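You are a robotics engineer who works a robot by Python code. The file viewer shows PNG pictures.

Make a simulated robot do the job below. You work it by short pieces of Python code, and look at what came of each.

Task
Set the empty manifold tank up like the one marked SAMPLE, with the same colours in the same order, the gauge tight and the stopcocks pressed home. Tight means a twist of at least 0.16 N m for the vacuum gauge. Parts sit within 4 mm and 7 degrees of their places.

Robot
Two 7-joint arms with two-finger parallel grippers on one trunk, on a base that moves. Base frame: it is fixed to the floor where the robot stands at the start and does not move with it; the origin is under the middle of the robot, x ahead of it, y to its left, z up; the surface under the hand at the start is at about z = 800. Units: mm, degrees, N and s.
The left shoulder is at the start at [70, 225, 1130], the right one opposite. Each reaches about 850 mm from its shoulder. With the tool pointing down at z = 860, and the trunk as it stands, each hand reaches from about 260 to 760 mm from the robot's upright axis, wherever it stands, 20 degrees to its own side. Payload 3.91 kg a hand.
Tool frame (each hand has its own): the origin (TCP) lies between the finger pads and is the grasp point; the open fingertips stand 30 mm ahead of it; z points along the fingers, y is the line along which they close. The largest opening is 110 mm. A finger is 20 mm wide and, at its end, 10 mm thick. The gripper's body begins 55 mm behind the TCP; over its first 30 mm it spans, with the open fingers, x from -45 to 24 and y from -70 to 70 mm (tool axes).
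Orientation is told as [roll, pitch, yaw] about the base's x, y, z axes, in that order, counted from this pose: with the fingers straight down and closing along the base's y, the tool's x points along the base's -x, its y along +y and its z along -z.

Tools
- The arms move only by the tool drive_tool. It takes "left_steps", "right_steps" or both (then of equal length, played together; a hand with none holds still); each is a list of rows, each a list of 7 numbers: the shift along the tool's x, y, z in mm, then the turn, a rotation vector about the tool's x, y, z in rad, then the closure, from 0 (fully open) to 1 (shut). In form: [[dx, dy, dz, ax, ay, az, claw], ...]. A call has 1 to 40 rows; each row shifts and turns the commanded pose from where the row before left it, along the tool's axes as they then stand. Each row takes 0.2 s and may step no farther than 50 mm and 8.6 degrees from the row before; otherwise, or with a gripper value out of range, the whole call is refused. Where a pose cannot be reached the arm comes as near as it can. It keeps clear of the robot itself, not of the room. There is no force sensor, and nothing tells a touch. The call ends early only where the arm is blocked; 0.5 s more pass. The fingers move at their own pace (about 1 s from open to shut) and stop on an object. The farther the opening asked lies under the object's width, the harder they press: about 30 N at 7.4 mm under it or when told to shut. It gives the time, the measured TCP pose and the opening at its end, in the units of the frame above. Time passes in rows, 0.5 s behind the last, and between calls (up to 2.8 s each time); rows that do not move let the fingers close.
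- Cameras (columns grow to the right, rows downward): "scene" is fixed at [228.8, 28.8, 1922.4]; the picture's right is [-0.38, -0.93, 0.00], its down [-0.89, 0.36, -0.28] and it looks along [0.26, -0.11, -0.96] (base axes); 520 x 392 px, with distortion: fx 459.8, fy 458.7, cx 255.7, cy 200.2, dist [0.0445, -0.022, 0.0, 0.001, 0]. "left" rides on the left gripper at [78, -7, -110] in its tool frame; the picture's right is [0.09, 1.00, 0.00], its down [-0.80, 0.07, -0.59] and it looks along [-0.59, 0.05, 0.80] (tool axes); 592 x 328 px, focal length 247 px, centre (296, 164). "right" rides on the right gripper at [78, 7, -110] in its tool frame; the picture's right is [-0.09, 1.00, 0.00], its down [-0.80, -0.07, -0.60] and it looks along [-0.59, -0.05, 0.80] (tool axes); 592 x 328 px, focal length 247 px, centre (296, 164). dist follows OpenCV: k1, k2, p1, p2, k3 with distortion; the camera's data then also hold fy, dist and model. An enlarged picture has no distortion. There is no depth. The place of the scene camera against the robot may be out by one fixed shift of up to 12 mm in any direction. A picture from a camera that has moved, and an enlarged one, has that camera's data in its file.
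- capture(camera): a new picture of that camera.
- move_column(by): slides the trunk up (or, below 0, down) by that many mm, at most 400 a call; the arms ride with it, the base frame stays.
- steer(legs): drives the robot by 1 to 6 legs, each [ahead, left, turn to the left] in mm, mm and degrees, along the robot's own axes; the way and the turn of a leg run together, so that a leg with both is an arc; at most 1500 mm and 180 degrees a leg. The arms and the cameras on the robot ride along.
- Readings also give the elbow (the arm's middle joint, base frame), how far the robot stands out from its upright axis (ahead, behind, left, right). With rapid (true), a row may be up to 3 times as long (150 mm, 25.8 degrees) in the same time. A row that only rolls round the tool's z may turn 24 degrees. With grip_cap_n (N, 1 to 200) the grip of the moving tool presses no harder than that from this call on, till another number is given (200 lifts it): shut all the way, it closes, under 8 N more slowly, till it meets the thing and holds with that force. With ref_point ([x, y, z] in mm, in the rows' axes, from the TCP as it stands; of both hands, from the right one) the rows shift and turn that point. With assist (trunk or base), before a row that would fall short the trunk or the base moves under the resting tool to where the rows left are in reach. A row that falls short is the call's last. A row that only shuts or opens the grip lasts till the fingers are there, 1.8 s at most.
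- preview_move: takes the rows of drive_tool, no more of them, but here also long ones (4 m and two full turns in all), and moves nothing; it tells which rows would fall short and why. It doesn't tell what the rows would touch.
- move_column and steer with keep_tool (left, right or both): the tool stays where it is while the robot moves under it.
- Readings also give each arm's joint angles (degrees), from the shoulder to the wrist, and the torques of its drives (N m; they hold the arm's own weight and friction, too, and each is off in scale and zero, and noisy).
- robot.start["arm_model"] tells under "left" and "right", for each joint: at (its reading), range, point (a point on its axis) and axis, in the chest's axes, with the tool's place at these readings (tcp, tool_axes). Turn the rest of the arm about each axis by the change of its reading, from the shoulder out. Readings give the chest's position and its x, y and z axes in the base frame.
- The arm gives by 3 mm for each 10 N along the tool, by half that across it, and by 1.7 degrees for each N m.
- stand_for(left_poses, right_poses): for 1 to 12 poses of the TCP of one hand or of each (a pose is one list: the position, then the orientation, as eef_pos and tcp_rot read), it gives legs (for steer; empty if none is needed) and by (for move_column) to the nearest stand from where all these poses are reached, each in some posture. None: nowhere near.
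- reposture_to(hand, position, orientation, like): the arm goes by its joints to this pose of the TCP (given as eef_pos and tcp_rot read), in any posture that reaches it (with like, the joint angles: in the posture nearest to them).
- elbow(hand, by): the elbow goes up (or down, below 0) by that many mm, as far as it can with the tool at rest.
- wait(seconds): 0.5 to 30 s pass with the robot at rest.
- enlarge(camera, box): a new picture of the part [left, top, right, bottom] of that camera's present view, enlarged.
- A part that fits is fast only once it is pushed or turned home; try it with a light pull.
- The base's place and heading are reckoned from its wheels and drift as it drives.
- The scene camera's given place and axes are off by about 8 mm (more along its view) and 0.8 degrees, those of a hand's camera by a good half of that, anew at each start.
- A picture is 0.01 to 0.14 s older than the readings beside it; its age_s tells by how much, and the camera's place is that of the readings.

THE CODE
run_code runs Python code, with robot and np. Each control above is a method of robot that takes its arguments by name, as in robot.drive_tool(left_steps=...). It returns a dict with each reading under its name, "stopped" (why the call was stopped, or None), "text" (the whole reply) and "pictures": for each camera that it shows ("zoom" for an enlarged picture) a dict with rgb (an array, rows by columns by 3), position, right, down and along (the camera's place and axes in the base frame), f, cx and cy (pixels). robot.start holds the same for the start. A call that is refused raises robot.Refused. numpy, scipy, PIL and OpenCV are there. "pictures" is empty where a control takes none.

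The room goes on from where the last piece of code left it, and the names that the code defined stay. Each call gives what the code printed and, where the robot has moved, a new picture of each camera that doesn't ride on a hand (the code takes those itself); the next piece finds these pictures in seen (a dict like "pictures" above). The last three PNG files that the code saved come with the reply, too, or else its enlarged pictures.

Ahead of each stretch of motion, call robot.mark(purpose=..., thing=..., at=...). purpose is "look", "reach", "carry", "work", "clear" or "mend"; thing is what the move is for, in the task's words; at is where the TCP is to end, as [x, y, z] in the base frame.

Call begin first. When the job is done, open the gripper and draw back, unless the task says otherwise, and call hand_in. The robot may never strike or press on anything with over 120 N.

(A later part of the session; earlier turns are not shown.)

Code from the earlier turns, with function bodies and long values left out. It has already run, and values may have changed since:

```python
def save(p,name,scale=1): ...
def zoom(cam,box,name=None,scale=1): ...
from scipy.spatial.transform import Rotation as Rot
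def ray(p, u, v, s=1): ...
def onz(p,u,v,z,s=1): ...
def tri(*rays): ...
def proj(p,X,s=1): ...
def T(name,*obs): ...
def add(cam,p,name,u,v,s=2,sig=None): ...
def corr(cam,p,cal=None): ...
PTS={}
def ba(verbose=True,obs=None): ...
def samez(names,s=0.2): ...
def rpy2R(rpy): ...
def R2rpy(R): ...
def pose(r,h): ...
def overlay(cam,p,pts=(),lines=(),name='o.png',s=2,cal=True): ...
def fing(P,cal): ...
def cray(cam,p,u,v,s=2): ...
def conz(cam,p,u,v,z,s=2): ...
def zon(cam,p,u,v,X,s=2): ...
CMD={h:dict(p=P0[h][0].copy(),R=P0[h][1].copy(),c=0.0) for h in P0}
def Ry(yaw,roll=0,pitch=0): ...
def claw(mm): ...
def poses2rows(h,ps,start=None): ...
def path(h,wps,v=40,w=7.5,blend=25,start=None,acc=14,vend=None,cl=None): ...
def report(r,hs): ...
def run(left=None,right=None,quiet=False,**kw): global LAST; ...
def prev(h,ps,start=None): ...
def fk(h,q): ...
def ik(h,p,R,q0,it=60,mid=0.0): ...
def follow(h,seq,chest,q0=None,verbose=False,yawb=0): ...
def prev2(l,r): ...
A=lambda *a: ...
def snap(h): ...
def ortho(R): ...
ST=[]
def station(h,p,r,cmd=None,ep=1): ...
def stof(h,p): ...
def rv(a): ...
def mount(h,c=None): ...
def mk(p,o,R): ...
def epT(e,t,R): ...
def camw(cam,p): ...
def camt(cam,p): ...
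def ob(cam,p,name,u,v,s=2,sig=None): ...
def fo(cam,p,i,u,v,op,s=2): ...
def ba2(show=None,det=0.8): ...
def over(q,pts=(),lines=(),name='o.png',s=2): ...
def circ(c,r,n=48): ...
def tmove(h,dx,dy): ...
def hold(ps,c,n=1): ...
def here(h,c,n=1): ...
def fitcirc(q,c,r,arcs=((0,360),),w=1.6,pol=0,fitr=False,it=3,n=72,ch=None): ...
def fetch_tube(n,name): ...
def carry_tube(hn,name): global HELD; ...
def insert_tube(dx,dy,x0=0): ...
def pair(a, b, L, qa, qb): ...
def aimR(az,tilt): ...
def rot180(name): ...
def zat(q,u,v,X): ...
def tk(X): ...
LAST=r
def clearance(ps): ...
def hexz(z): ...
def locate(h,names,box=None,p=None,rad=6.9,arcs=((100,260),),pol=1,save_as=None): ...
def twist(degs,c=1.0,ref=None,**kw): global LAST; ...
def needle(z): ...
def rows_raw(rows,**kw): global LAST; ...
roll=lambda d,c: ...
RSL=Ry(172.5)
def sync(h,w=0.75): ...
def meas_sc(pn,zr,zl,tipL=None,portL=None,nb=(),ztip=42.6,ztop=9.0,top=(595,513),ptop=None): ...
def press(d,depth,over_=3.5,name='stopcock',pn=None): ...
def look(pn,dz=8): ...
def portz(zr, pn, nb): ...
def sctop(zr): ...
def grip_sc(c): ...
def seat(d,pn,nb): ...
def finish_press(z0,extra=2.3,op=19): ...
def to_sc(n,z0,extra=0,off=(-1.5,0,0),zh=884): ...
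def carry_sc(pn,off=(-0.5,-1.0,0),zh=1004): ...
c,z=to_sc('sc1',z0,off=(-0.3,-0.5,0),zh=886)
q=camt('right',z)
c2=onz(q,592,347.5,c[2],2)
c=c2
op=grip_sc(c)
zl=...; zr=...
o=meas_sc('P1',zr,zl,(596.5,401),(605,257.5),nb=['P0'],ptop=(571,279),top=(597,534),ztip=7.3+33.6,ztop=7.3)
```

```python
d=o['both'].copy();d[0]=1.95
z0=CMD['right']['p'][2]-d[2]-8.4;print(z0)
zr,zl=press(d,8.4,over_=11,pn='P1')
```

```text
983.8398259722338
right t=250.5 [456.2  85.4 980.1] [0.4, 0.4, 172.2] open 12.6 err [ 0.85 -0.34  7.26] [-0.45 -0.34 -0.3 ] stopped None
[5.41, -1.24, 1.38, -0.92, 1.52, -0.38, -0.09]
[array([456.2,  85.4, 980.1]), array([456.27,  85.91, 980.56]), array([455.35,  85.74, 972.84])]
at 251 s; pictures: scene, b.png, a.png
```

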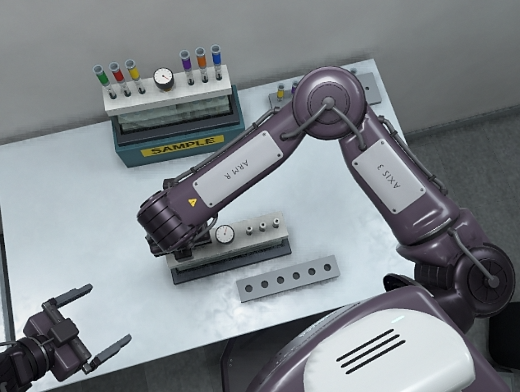

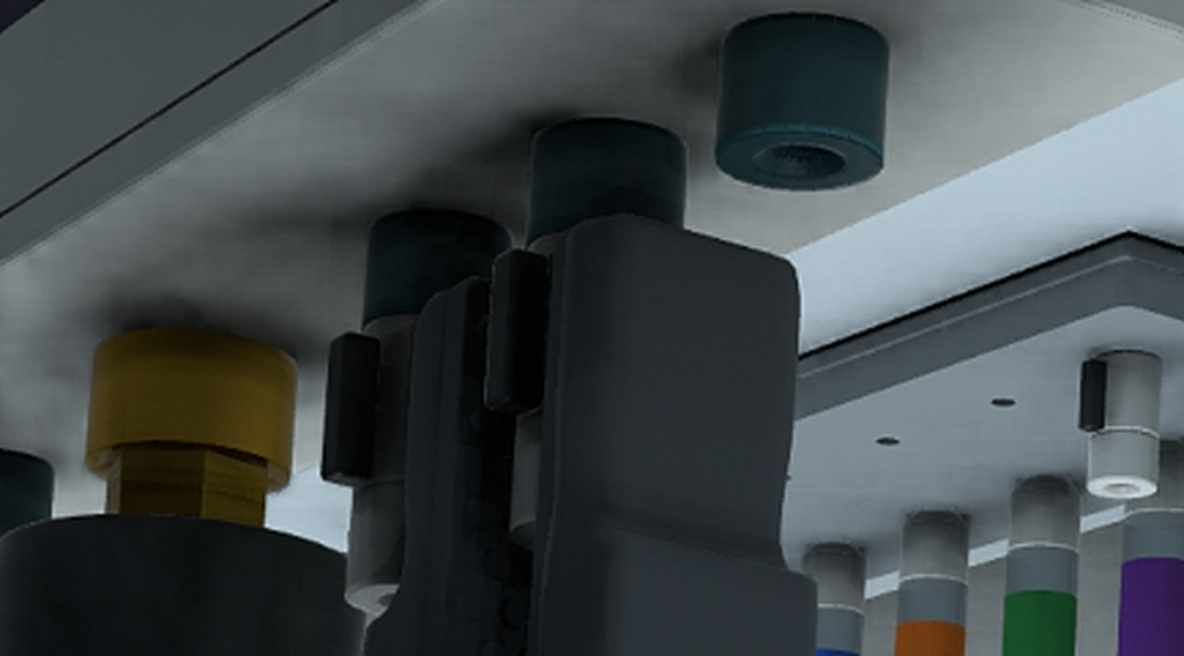

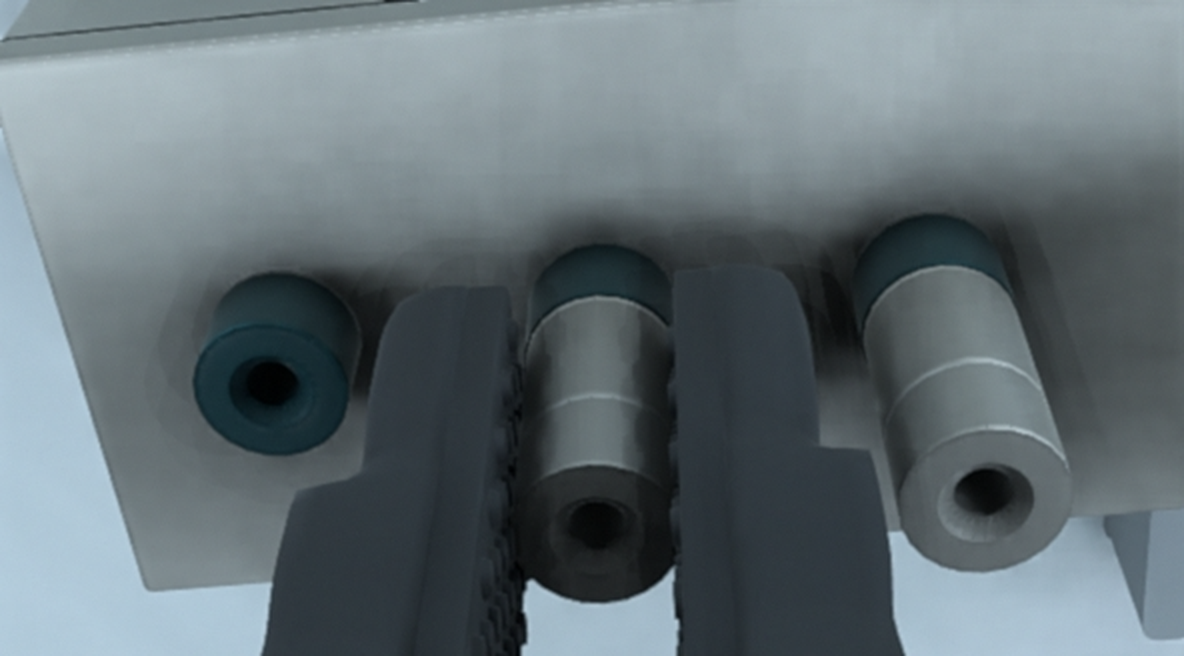

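```python
res=to_sc('sc0',z0,off=(-0.3,-0.5,0),zh=886)
if res: c,z=res
zoom('left',[int(proj(camw('left',zl),PTS['P1'])[0]*0)+250,110,340,160],'c.png',2);
```

```text
right t=252.3 [455.2  86.5 976.5] [0.2, 0.2, 172.5] open 18.5 err [-0.15  0.76 -5.04] [-0.22 -0.17 -0.  ] stopped None
19 every row is in reach (37, 23)
right t=257.0 [ 724.2 -264.3  882.3] [0.2, -0.2, 171.3] open 27.5 err [-0.33 -0.31 -3.7 ] [-0.17  0.23  0.1 ] stopped None
[array([ 724.2, -264.3,  882.3]), array([ 725.77, -265.49,  882.79]), array([ 724.53, -263.99,  886.  ])]
pred [-0.3  -1.55 43.04] fit [-1.   -2.19 43.04] 0.10489618006404067
at 257 s; pictures: scene, a.png, b.png, c.png
```

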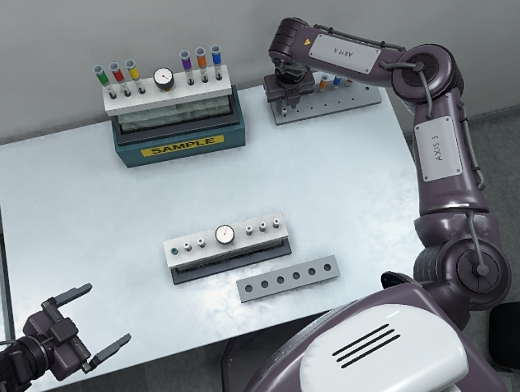

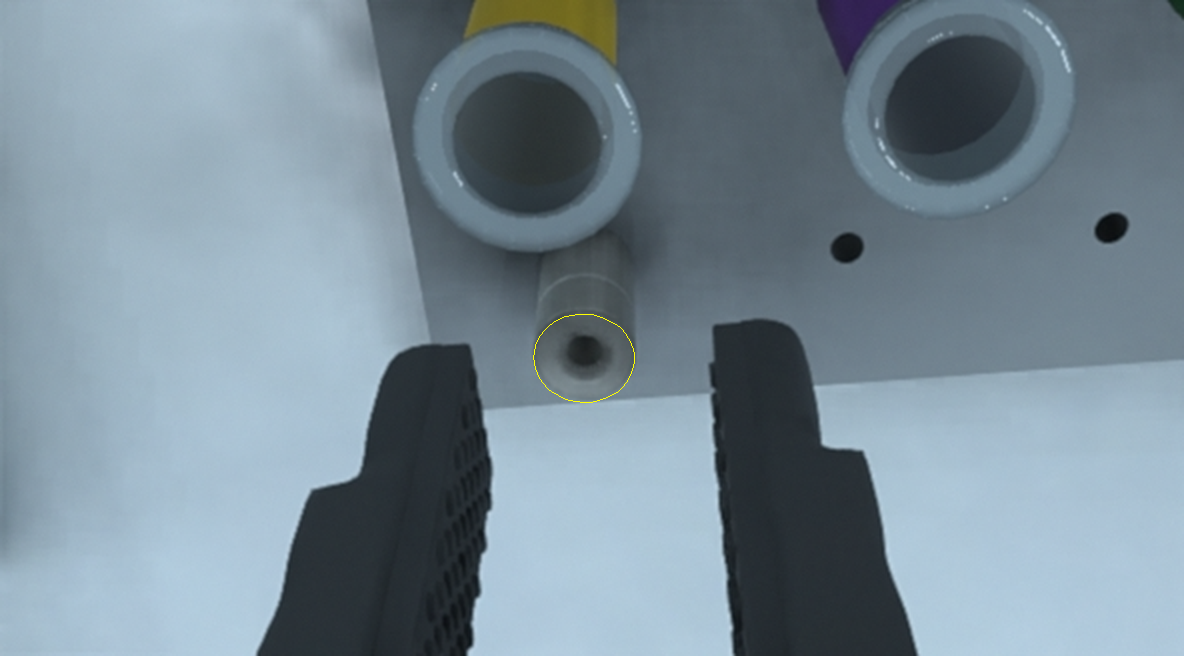

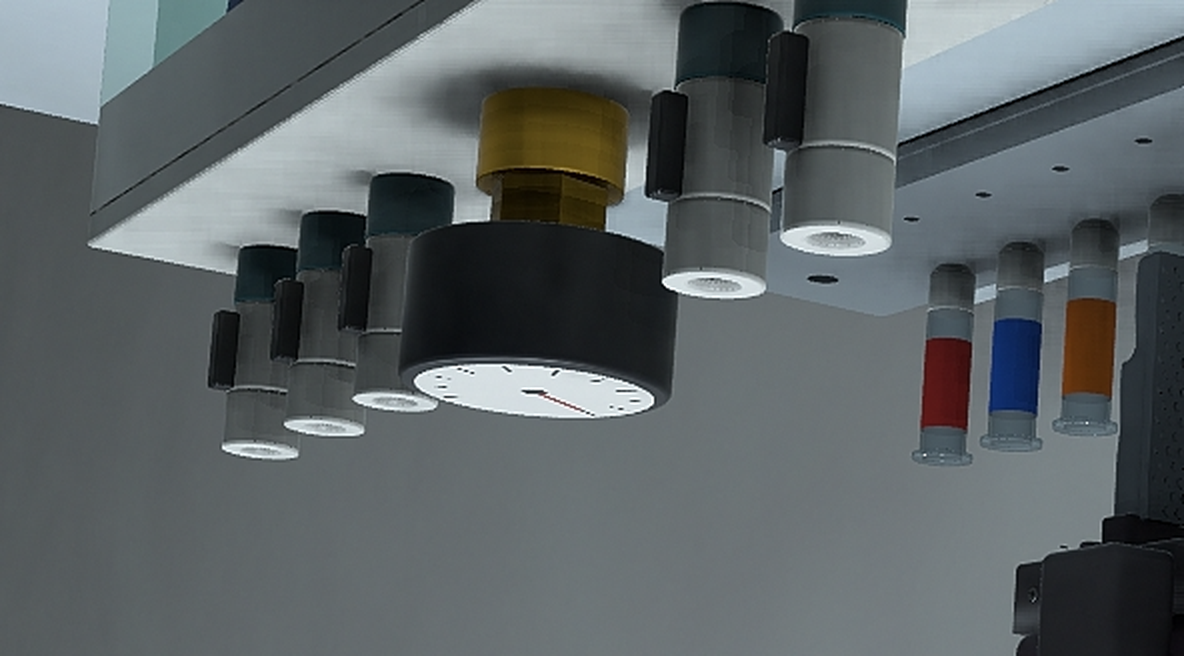

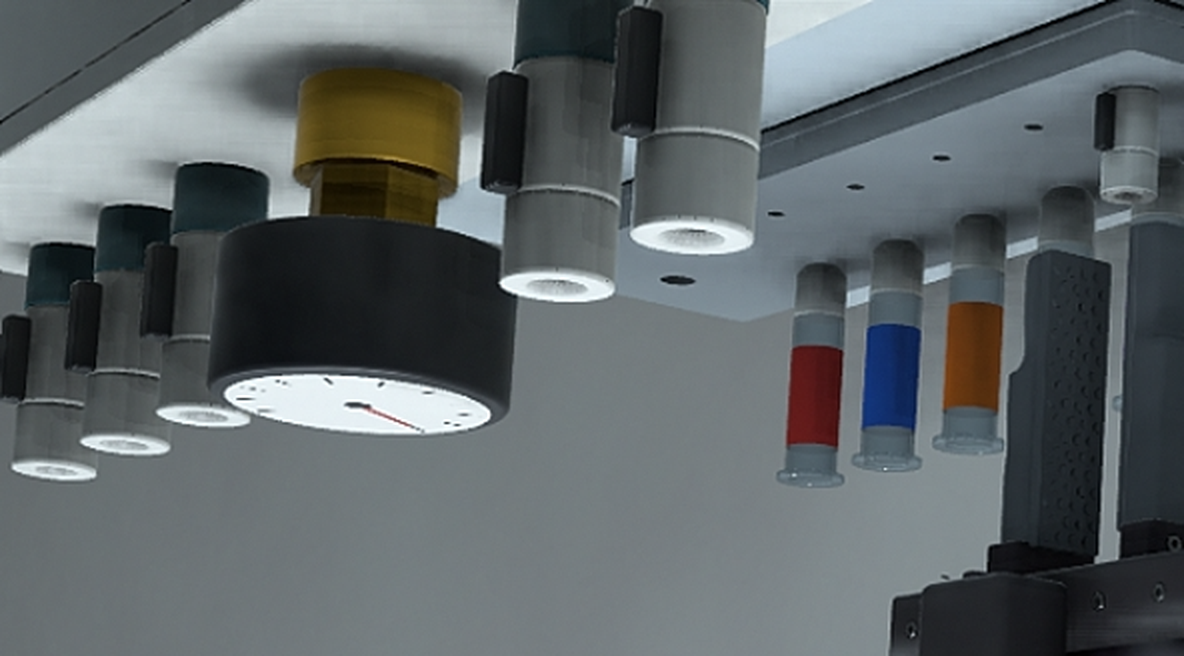

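```python
c=onz(camt('right',z),585,355,c[2],2);print(c)
op=grip_sc(c);print(op)
if 9<op<15:
    zr,zl=carry_sc('P0',off=(0,0.5,0))
```

```text
[-0.4  -1.99 43.04]
right t=259.1 [ 723.7 -262.2  847.5] [0.5, 0.3, 171.2] open 12.6 err [-0.64 -0.07 -4.35] [-0.54 -0.22 -0.  ] stopped None
[array([ 723.7, -262.2,  847.5]), array([ 725.51, -261.4 ,  849.69]), array([ 724.34, -262.13,  851.85])]
12.6
20 every row is in reach (34, 24)
right t=264.2 [459.  115.4 998.8] [0.3, 0.0, 172.2] open 12.6 err [-0.81  0.9  -5.2 ] [-0.3   0.04 -0.3 ] stopped None
[16.58, 3.78, 7.46, -2.6, -0.05, -0.01, -0.01]
[array([459. , 115.4, 998.8]), array([ 459.27,  116.46, 1000.97]), array([ 459.81,  114.5 , 1004.  ])]
at 264 s; pictures: scene, b.png, a.png
```

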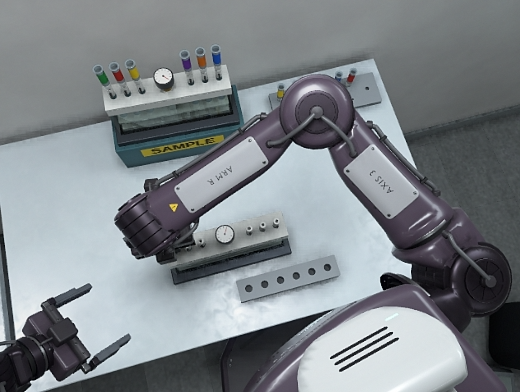

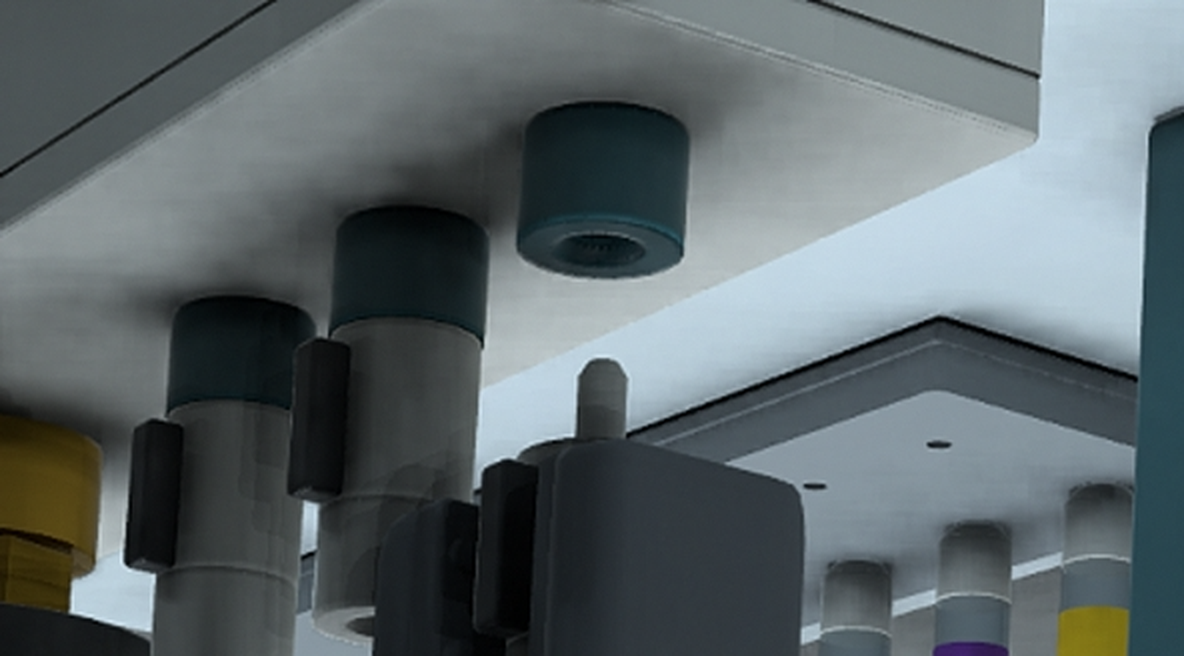

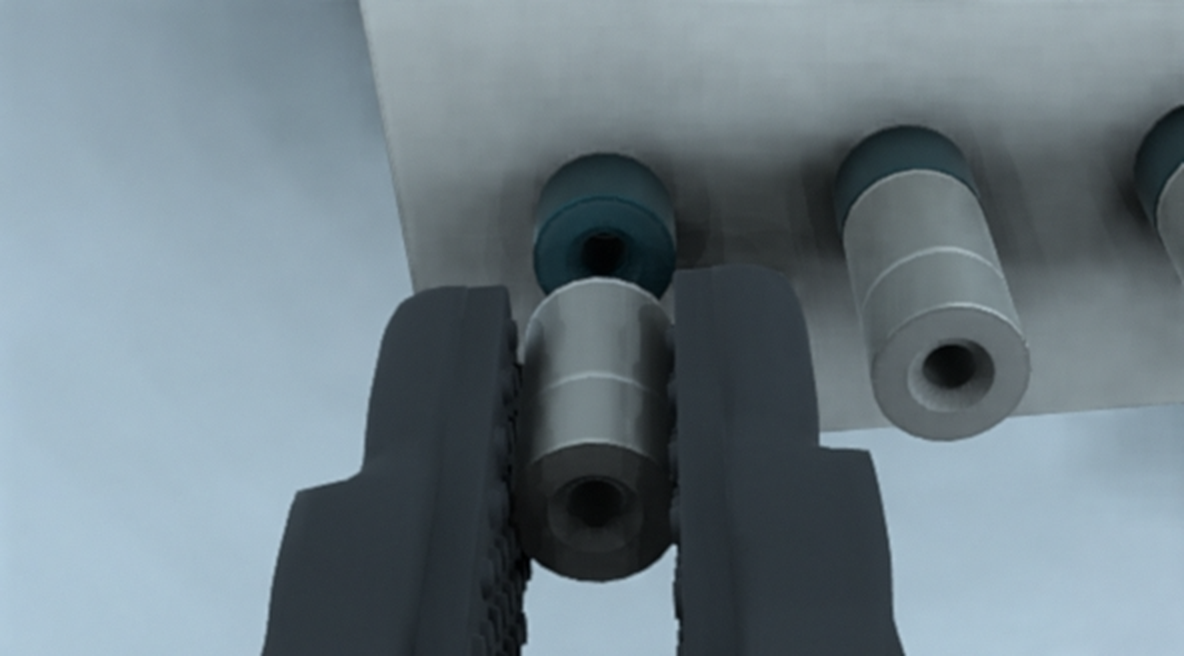

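```python
o=meas_sc('P0',zr,zl,(602.5,363),(601,247.5),nb=[],ptop=(604,255),top=(596,511),ztip=8.5+33.6,ztop=8.5)
```

```text
top [ 0.68 -0.03  8.5 ] 0.030319027912921737 click [1.05 0.05 8.5 ]
bottom [ 1.19  0.06 33.7 ] 0.029385078847521395
port in tool [-0.13  0.01 51.76] 0.03444420511900992 zp from readings 53.14562396907976
tip minus port (world): {'both': array([ 0.81, -0.1 ,  9.71]), 'right': array([ 1.46, -0.22,  9.67])}
at 264 s; pictures: a.png
```

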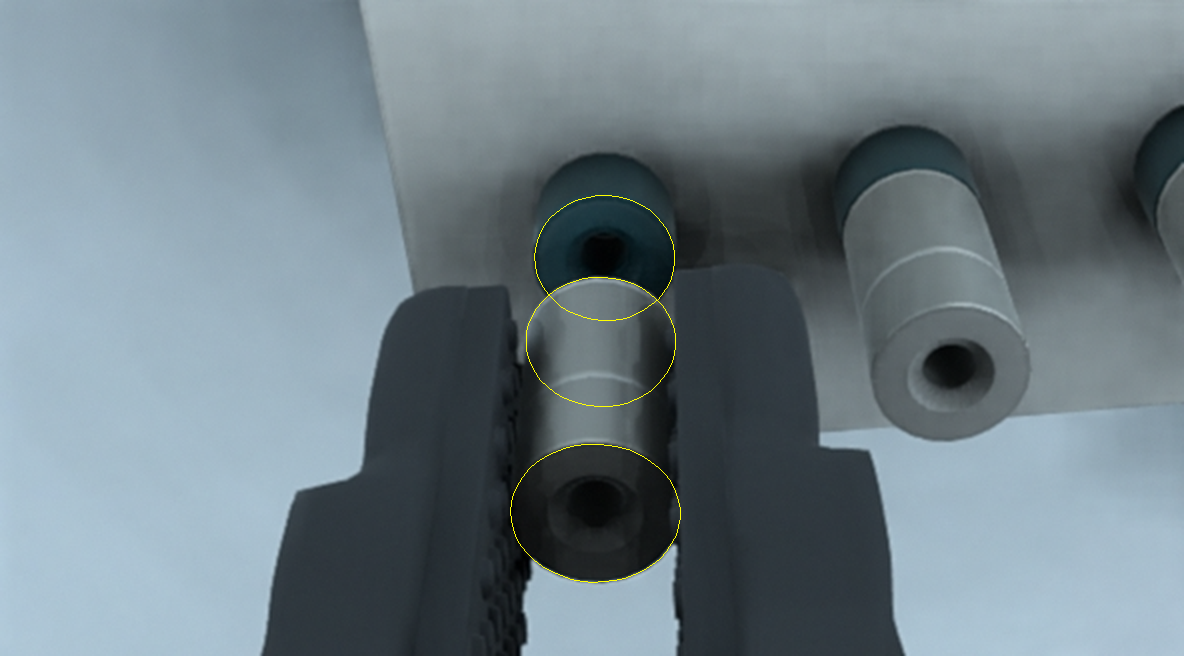

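```python
d=o['both'].copy();d[0]=0.9
z0=CMD['right']['p'][2]-d[2]-8.4;print(z0)
zr,zl=press(d,8.4,over_=11,pn='P0')
```

```text
985.8948545466473
right t=266.3 [458.5 115.4 982.7] [0.2, 0.3, 172.1] open 12.6 err [-0.41  0.8   7.81] [-0.24 -0.27 -0.4 ] stopped None
[6.05, -0.16, 0.68, -1.65, 1.13, -0.7, -0.09]
[array([458.5, 115.4, 982.7]), array([458.98, 114.77, 981.96]), array([458.91, 114.6 , 974.89])]
at 266 s; pictures: scene, b.png, a.png
```

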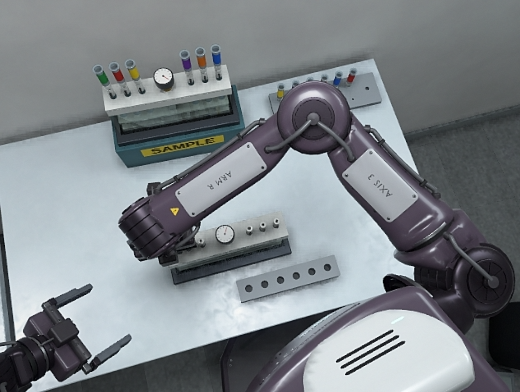

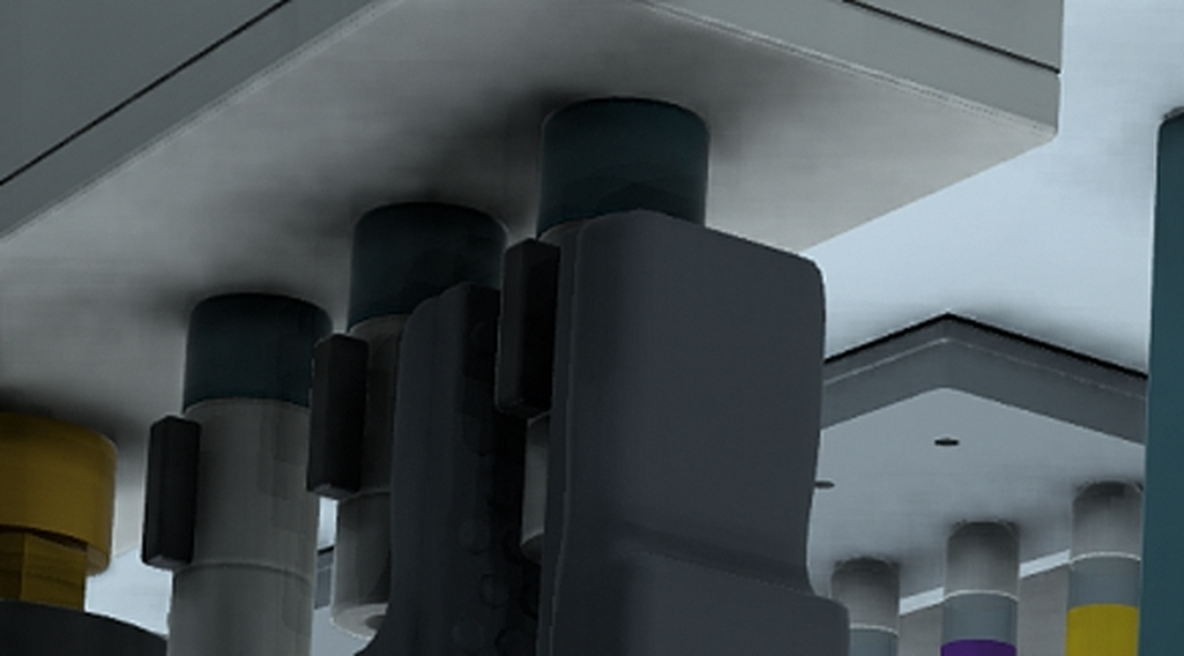

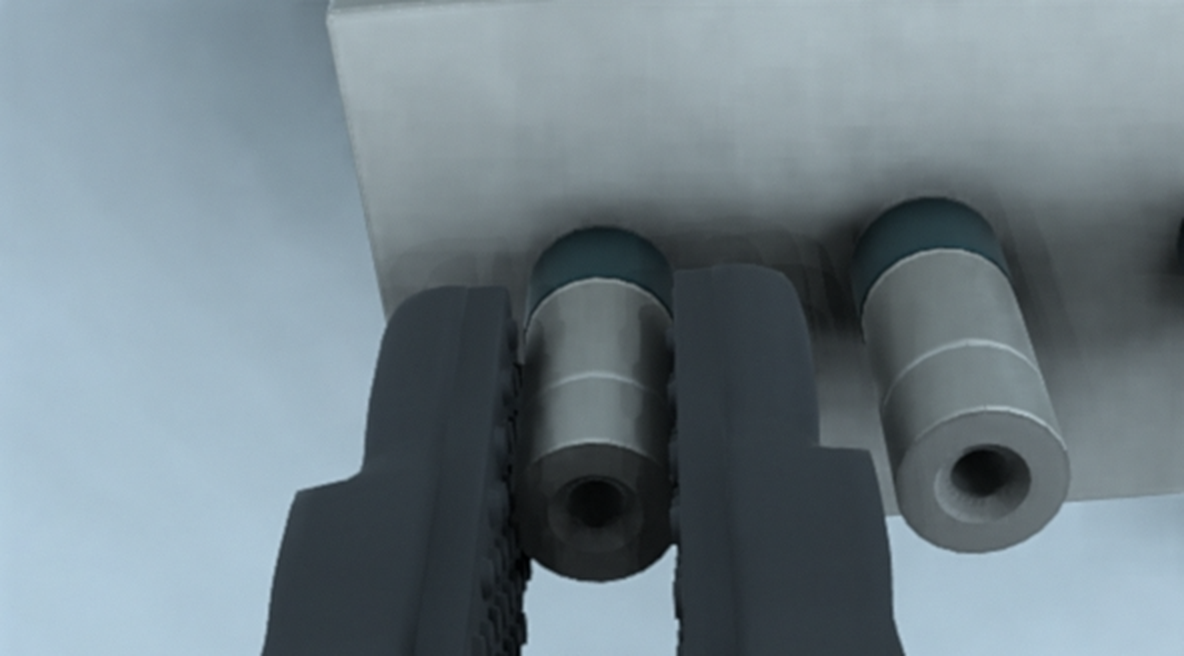

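```python
RCP=Ry(81.2);RCL=Ry(82.5)
print(LAST['right_joint angles'])
print([(j['range']) for j in robot.start['arm_model']['right']['joints']] if 'joints' in robot.start['arm_model']['right'] else robot.start['arm_model']['right'].keys())
p=CMD['right']['p'].copy()
def longprev(poses):
    rows=[];P,R=CMD['right']['p'],CMD['right']['R']
    for p2,R2 in poses:
        p2=np.array(p2,float)
        rows.append([*map(float,R.T@(p2-P)),*map(float,Rot.from_matrix(R.T@R2).as_rotvec()),0.7]);P,R=p2,R2
    return robot.preview_move(right_steps=rows)['text']
def at(n,z): return [PTS[n][0],PTS[n][1],z]
print(longprev([([p[0],p[1],1058],RSL),([545,-215,1025],Ry(120)),(at('ca2',945),RCP),(at('ca2',880),RCP),(at('ca2',935),RCP),([545,-215,1085],RCP),(at('P0',1085),RCL),(at('P0',1032),RCL),(at('P0',1085),RCL),([545,-250,1050],RCP),(at('ca5',945),RCP),(at('ca5',880),RCP),(at('ca5',935),RCP),([545,-250,1085],RCP),(at('P5',1085),RCL),(at('P5',1032),RCL),(at('P5',1085),RCL),(at('ca0',945),RCP),(at('ca0',880),RCP)]))
print(RCP)
```

```text
[106.7, -4.6, -113.1, 88.4, -66.2, 17.1, 25.8]
dict_keys(['at', 'range', 'point', 'axis', 'slides', 'tcp', 'tool_axes'])
every row is in reach
[[-0.15 -0.99  0.  ]
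 [-0.99  0.15  0.  ]
 [ 0.    0.   -1.  ]]
at 266 s; pictures: scene
```

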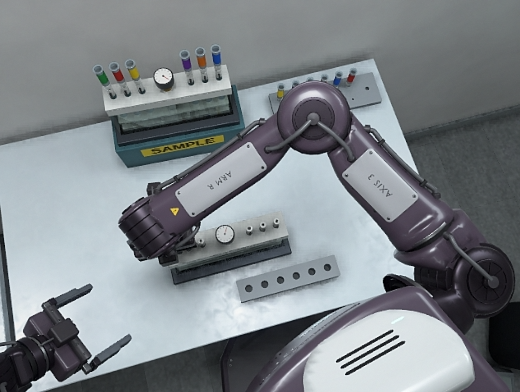

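```python
def ca_hover_meas(n):
    h='right';pp=snap(h);station(h,pp,LAST,CMD[h],ep=2);print(ST[-1]['ts'])
    z=zoom(h,[220,75,370,185]);q=camt(h,z);s=ST[-1];R=s['R0'];t=np.mean(s['ts'][:2],0)
    c0=R.T@(np.r_[PTS[n][:2],879.3]-t)
    c,r,e=fitcirc(q,c0,10.3,pol=0,w=2.2);c_,r_,e_=fitcirc(q,c,10.3,pol=0,w=0.8,fitr=True)
    print('pred',c0,'fit',c,e,'free r',c_,r_,e_);over(q,lines=[circ(c,10.3)],name='a.png')
    return c,z
h='right';p=CMD[h]['p'].copy()
tg=np.r_[PTS['ca2'][:2],928.]
st=dict(p=np.r_[p[:2],z0-2.3],R=CMD[h]['R'],c=claw(19))
ps=path(h,[([p[0],p[1],1050],None),([545,-215,1020],Ry(112)),([tg[0],tg[1],965],RCP),(tg,None)],v=42,blend=32,acc=11,cl=(claw(36),0.25,1),start=st)
print(len(ps),clearance(ps),min(a[0][2] for a in ps if a[0][1]>-150 and a[0][1]<100))
if min(clearance(ps))>=22:
    robot.mark(purpose='clear',thing='stopcock',at=[float(p[0]),float(p[1]),1030.])
    r=finish_press(z0-0.8,0)
    if r['right_opening']>17:
        robot.mark(purpose='reach',thing='green cartridge',at=[float(tg[0]),float(tg[1]),880.])
        t=prev(h,ps);print(t)
        if 'every row' in t:
            run(right=ps);c,z=ca_hover_meas('ca2')
            zoom('left',[240,80,350,150],'b.png',2)
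```

```text
20 (84, 31) 1028.7952268626973
right t=267.7 [460.  115.1 978.2] [0.1, 0.2, 172.5] open 18.5 err [ 1.09  0.5  -5.39] [-0.13 -0.19 -0.  ] stopped None
every row is in reach
right t=272.7 [ 756.3 -344.8  926.4] [0.0, 0.1, 81.2] open 35.8 err [-0.1  -0.11 -1.6 ] [-0.1   0.02 -0.  ] stopped None
[array([ 756.3, -344.8,  926.4]), array([ 757.11, -345.14,  926.21]), array([ 756.4 , -344.69,  928.  ])]
pred [-0.35  0.35 47.  ] fit [-0.69 -0.63 47.  ] 0.19843372313787988 free r [-0.38 -0.44 47.  ] 9.95818811501373 0.10783968857238602
at 273 s; pictures: scene, a.png, b.png
```

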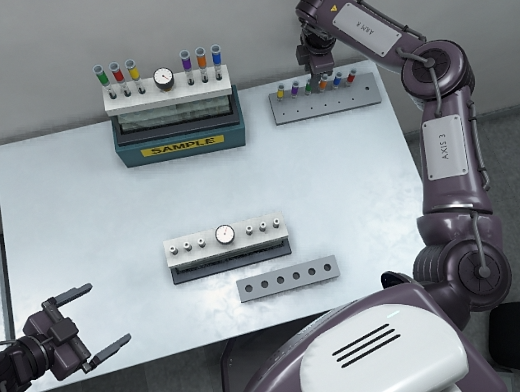

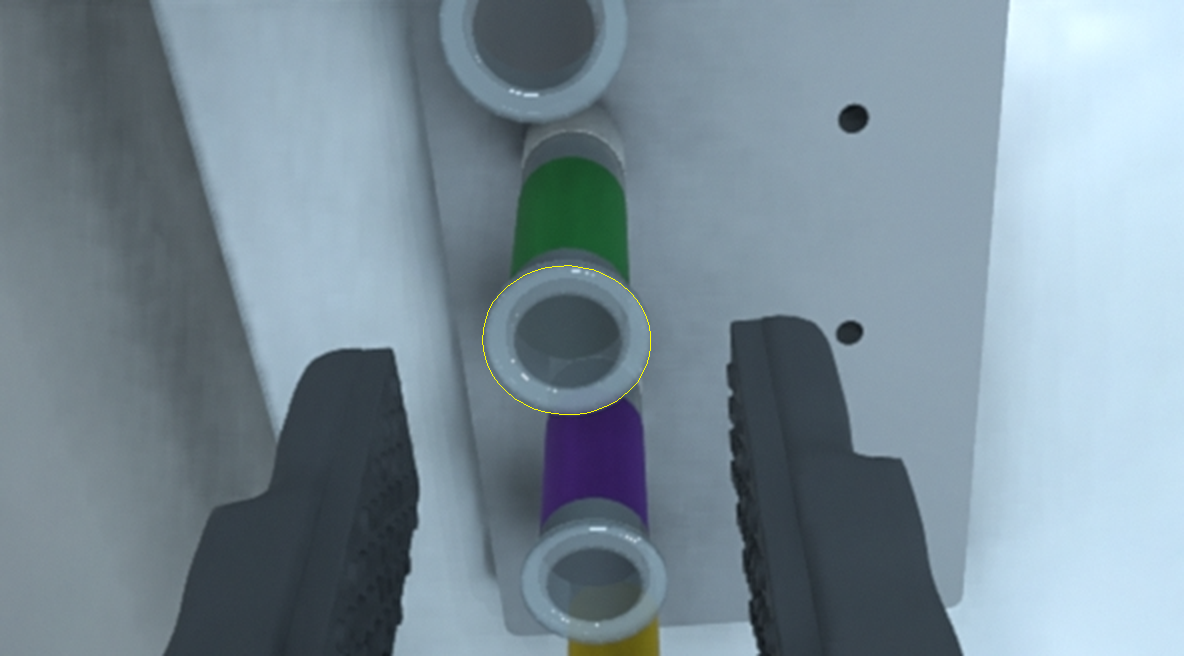

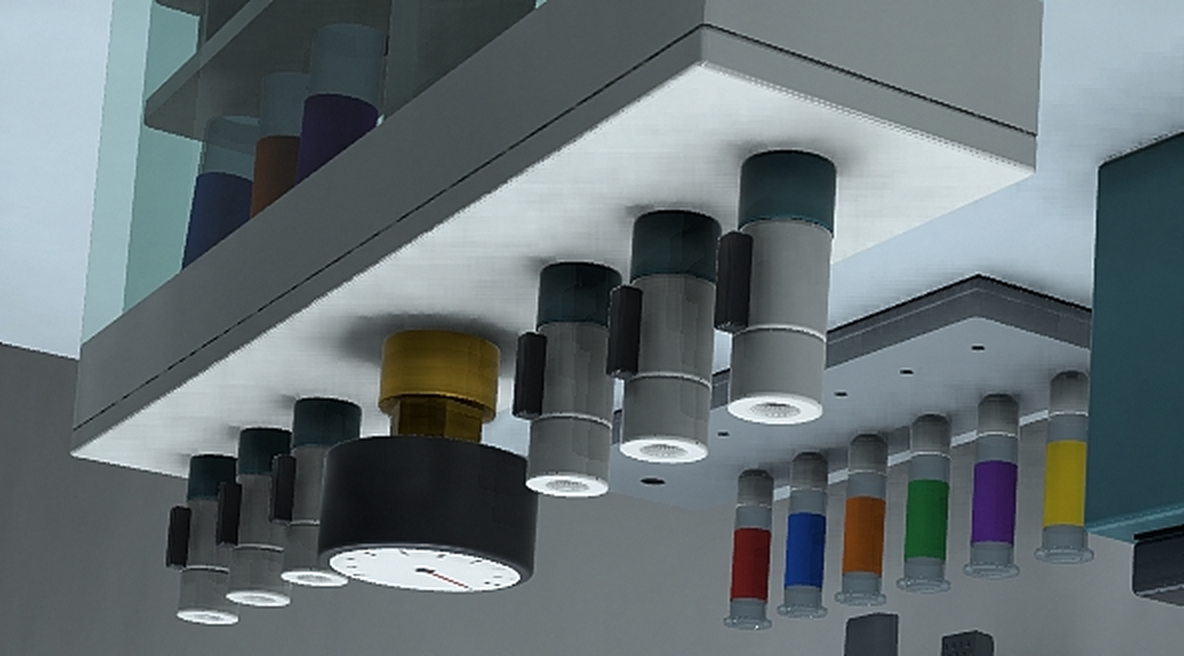

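```python
def grip_ca(c,zt=3.0):
    h='right';d=ST[[i for i in range(len(ST)) if ST[i]['h']==h][-1]]['R0']@c;tg=CMD[h]['p']+d+[0,0,zt]
    ps=path(h,[([tg[0],tg[1],CMD[h]['p'][2]-12],None),(tg,None)],v=16,acc=8,blend=6);ps=hold(ps,1.0)
    r=run(right=ps);pp=snap(h);station(h,pp,LAST,CMD[h],ep=2);print(ST[-1]['ts'],r['right_joint torques'])
    z=zoom(h,[220,95,370,215],'a.png',2)
    return r['right_opening'],z
c=np.array([-0.5,-0.5,47.])
op,zg=grip_ca(c);print(op)
u,v=proj(camw('left',snap('left')) if False else camw('left',zl),np.r_[PTS['ca2'][:2],860]);print(u,v)
zoom('left',[305,112,355,146],'b.png',2);
```

```text
right t=274.8 [ 756.8 -345.3  880.7] [0.1, 0.1, 81.2] open 18.5 err [-0.16 -0.91 -3.3 ] [-0.08  0.11 -0.  ] stopped None
[array([ 756.8, -345.3,  880.7]), array([ 757.74, -345.46,  881.6 ]), array([ 756.96, -344.39,  884.  ])] [20.09, 1.07, 4.34, -3.93, 0.01, 0.02, -0.05]
18.5
426.03501395993914 384.953673511018
at 275 s; pictures: scene, a.png, b.png
```

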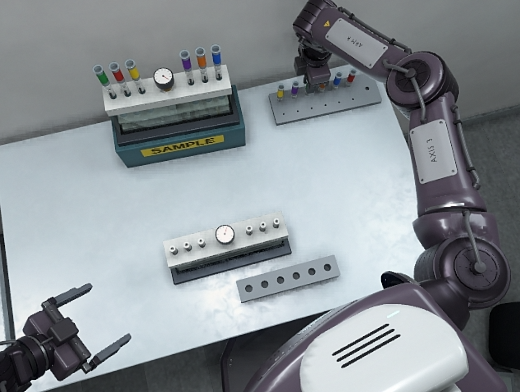

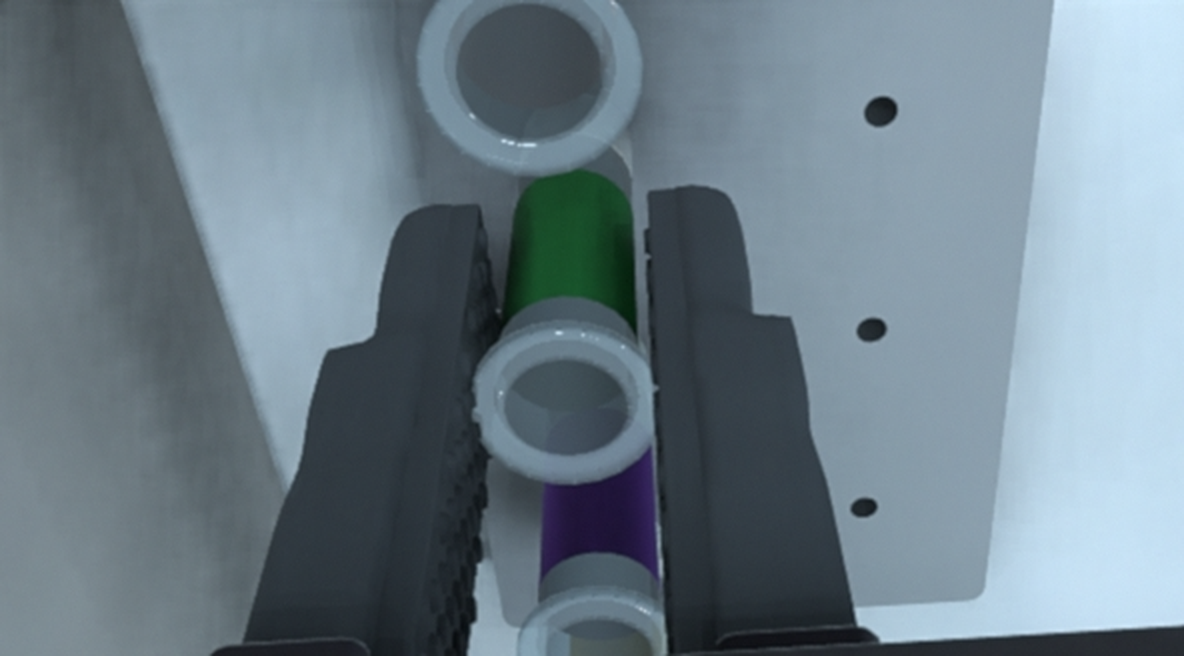

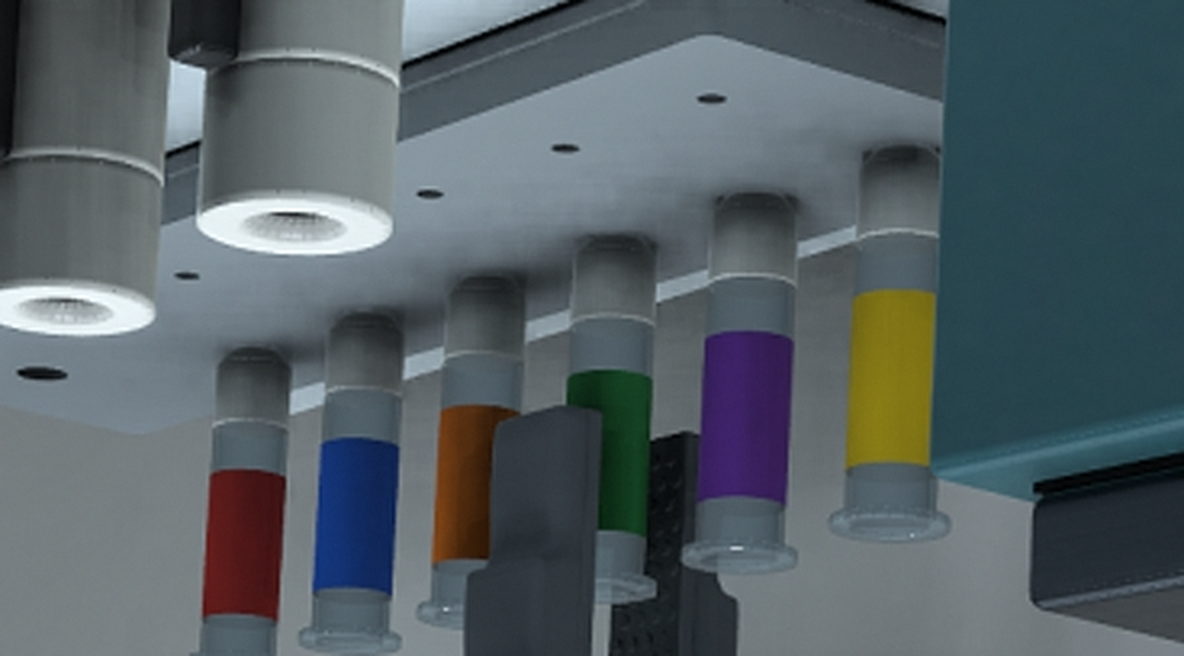

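```python
def lookc(pn):
    h='right';pp=snap(h);station(h,pp,LAST,CMD[h],ep=2);print(ST[-1]['ts'])
    pl=snap('left');station('left',pl,LAST,None,ep=2)
    u,v=proj(camw('left',pl),np.r_[PTS[pn][:2],985])
    zl=zoom('left',[int(u)-45,int(v)-25,int(u)+45,int(v)+25],'b.png',2)
    zr=zoom(h,[220,70,370,200],'a.png',2)
    return zr,zl
def carry_ca(pn,name,off=(0,0,0),zh=1064):
    h='right';p=CMD[h]['p'].copy()
    tg=PTS[pn]+np.array(off);tg[2]=zh
    robot.mark(purpose='carry',thing=name,at=[float(PTS[pn][0]),float(PTS[pn][1]),1039.])
    wps=[([p[0],p[1],960],None),([560,-215 if p[1]>-350 else -250,1075],None),([tg[0]+2,tg[1]-14,1098],RCL),(tg,None)]
    ps=path(h,wps,v=40,blend=34,acc=9)
    t=prev(h,ps);print(len(ps),t,clearance(ps))
    if 'every row' not in t or min(clearance(ps))<22: return None,None
    run(right=ps);print(LAST['right_joint torques']);return lookc(pn)
zr,zl=carry_ca('P0','green cartridge',zh=1066)
```

```text
22 every row is in reach (102, 31)
right t=280.2 [ 462.1  114.3 1062.1] [0.0, -0.1, 82.4] open 18.5 err [ 2.29  0.3  -3.9 ] [ 0.1  -0.01 -0.1 ] stopped None
[15.77, 5.32, 6.75, -3.89, -0.02, 0.08, -0.08]
[array([ 462.1,  114.3, 1062.1]), array([ 460.75,  114.09, 1061.95]), array([ 459.81,  114.  , 1066.  ])]
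at 280 s; pictures: scene, b.png, a.png
```

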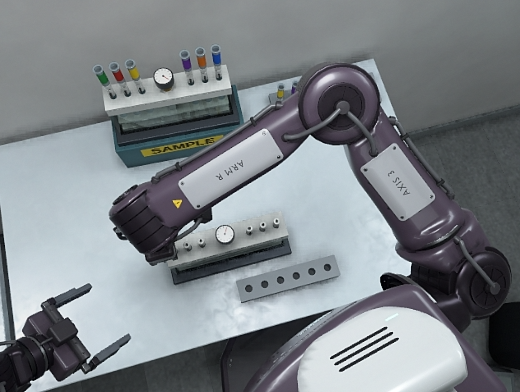

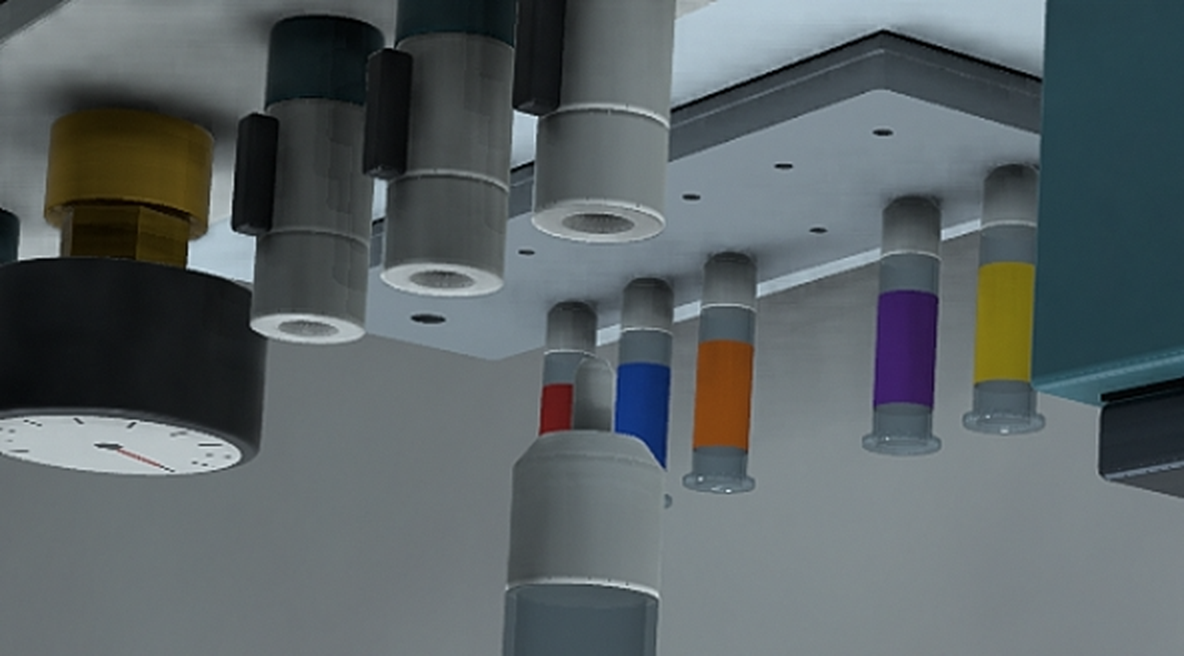

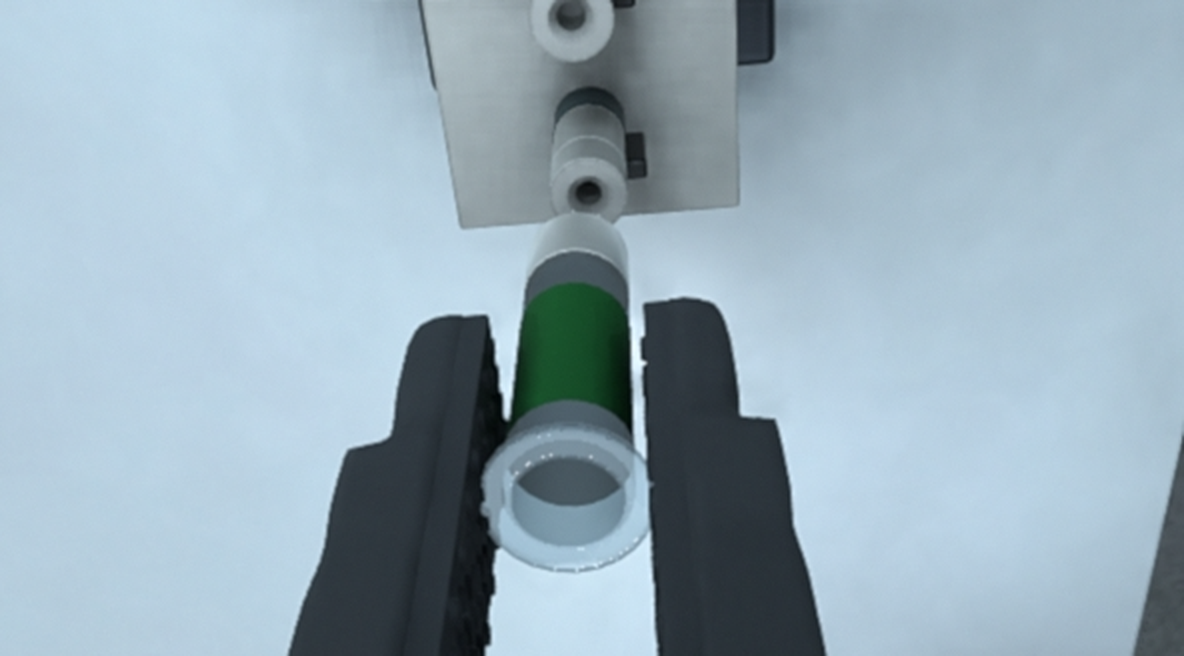

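```python
def meas_ca(pn,zr,zl,tipL,mouthL,mouthR,flR,colR,zf=2.5,Lc=47.5,Lt=72.5):
    """colR: pixel of the near edge of the collar's top line"""
    h='right';s=ST[stof(h,zr)];q=camt(h,zr);R=s['R0'];t=np.mean(s['ts'][:2],0)
    S=np.r_[PTS[pn][:2],972.]
    cf,rf,e=fitcirc(q,onz(q,*flR,zf,2),10.1,arcs=((-60,60),(120,240)),pol=0,w=0.8);print('flange',cf,e)
    c0=onz(q,*colR,zf+Lc,2)-[7.55,0,0]
    cc,_,e=fitcirc(q,c0,7.55,arcs=((-60,60),),pol=1,w=0.7);print('collar',cc,e,'click',c0)
    tip=cf+(cc-cf)*Lt/Lc;print('tilt',np.degrees((cc-cf)[:2]/Lc),'tip',tip)
    ql=camw('left',zl);du=np.array(tipL)-np.array(mouthL);J=np.array([proj(ql,S+e_,2)-proj(ql,S,2) for e_ in np.eye(3)]).T
    zp=(R.T@(S-t))[2];zp0=zp
    cp,_,e=fitcirc(q,onz(q,*mouthR,zp,2),6.6,arcs=((-100,100),),pol=0,w=0.6);uv=proj(q,cp,2);print('mouth px',uv,e)
    for it in range(4):
        cp=onz(q,*uv,zp,2);dr=R@(tip-cp)
        d=np.linalg.solve(np.vstack([J,R[:,1]]),np.r_[du,R[:,1]@dr])
        # joint least squares
        o_=q['position'];ray_=R@((cp-o_)/np.linalg.norm(cp-o_));Pm=np.eye(3)-np.outer(ray_,ray_)
        sc=np.linalg.norm(J[0]);Wr=np.outer(R[:,1],R[:,1])*1.0+0.4*(Pm-np.outer(R[:,1],R[:,1]))
        dl=np.linalg.lstsq(np.vstack([J/sc,Wr]),np.r_[du/sc,Wr@dr],rcond=None)[0]
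        zp=tip[2]+dl[2]
    print('zp',zp,'readings',zp0,'\nright',dr,'left+y',d,'lsq',dl)
    over(q,pts=[tip],lines=[circ(cf,10.1),circ(cc,7.55),circ(cp,6.6)],name='a.png')
    return dict(right=dr,both=d,lsq=dl)
o=meas_ca('P0',zr,zl,(595,360),(599,221.5),(589,192),(568,497),(578,251))
```

```text
flange [-0.56 -0.39  2.5 ] 0.35273399339965206
collar [ 0.25  0.26 50.  ] 0.05216296104946938 click [ 0.33  1.23 50.  ]
tilt [0.97 0.78] tip [ 0.67  0.6  75.  ]
mouth px [588.53 193.91] 0.13396297361452625
zp 89.08137750862511 readings 90.0257575468794 
right [ 1.   -1.4  14.08] left+y [ 1.03 -1.12 14.13] lsq [ 1.05 -1.25 14.08]
at 280 s; pictures: a.png
```

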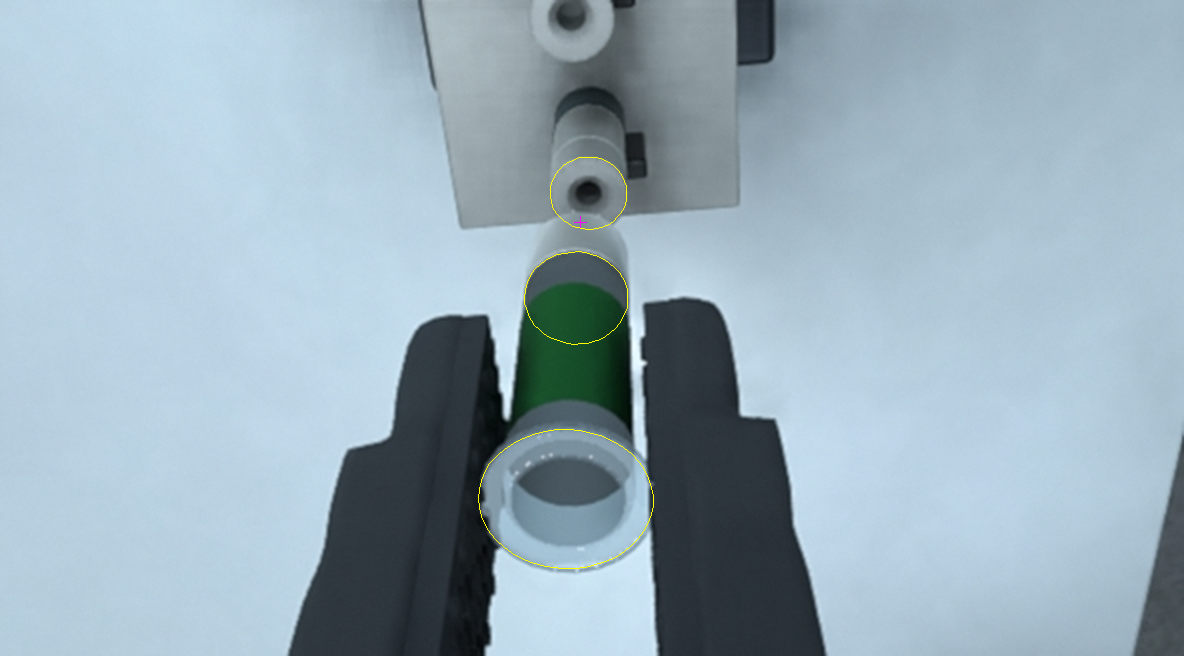

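```python
def press_ca(d,pn,name,over_=7,depth=8.4):
    h='right';p=CMD[h]['p'].copy();a=p-[d[0],d[1],max(d[2]-2.5,1)];b=a.copy();b[2]=p[2]-d[2]-depth-over_
    robot.mark(purpose='work',thing=name,at=[float(b[0]),float(b[1]),float(b[2]+over_-4)])
    ps=[(p+(a-p)*[0.7,0.7,0.4],CMD[h]['R'],1.0),(a,CMD[h]['R'],1.0)]
    ps+=path(h,[(b,None)],v=3.5,acc=2.5,start=dict(p=a,R=CMD[h]['R'],c=1.0))
    r=run(right=ps);print(r['right_joint torques']);return (b[2]+over_,)+lookc(pn)
z0,zr,zl=press_ca(o['lsq'],'P0','green cartridge');print(z0)
```

```text
right t=282.0 [ 459.4  116.6 1039.2] [-0.1, -0.2, 82.3] open 18.5 err [0.64 1.35 2.68] [ 0.19 -0.13 -0.2 ] stopped None
[8.16, 2.16, 2.39, -1.36, 0.35, -0.05, -0.08]
[array([ 459.4,  116.6, 1039.2]), array([ 459.69,  115.19, 1039.73]), array([ 458.76,  115.25, 1036.52])]
1043.5186224913748
at 282 s; pictures: scene, b.png, a.png
```

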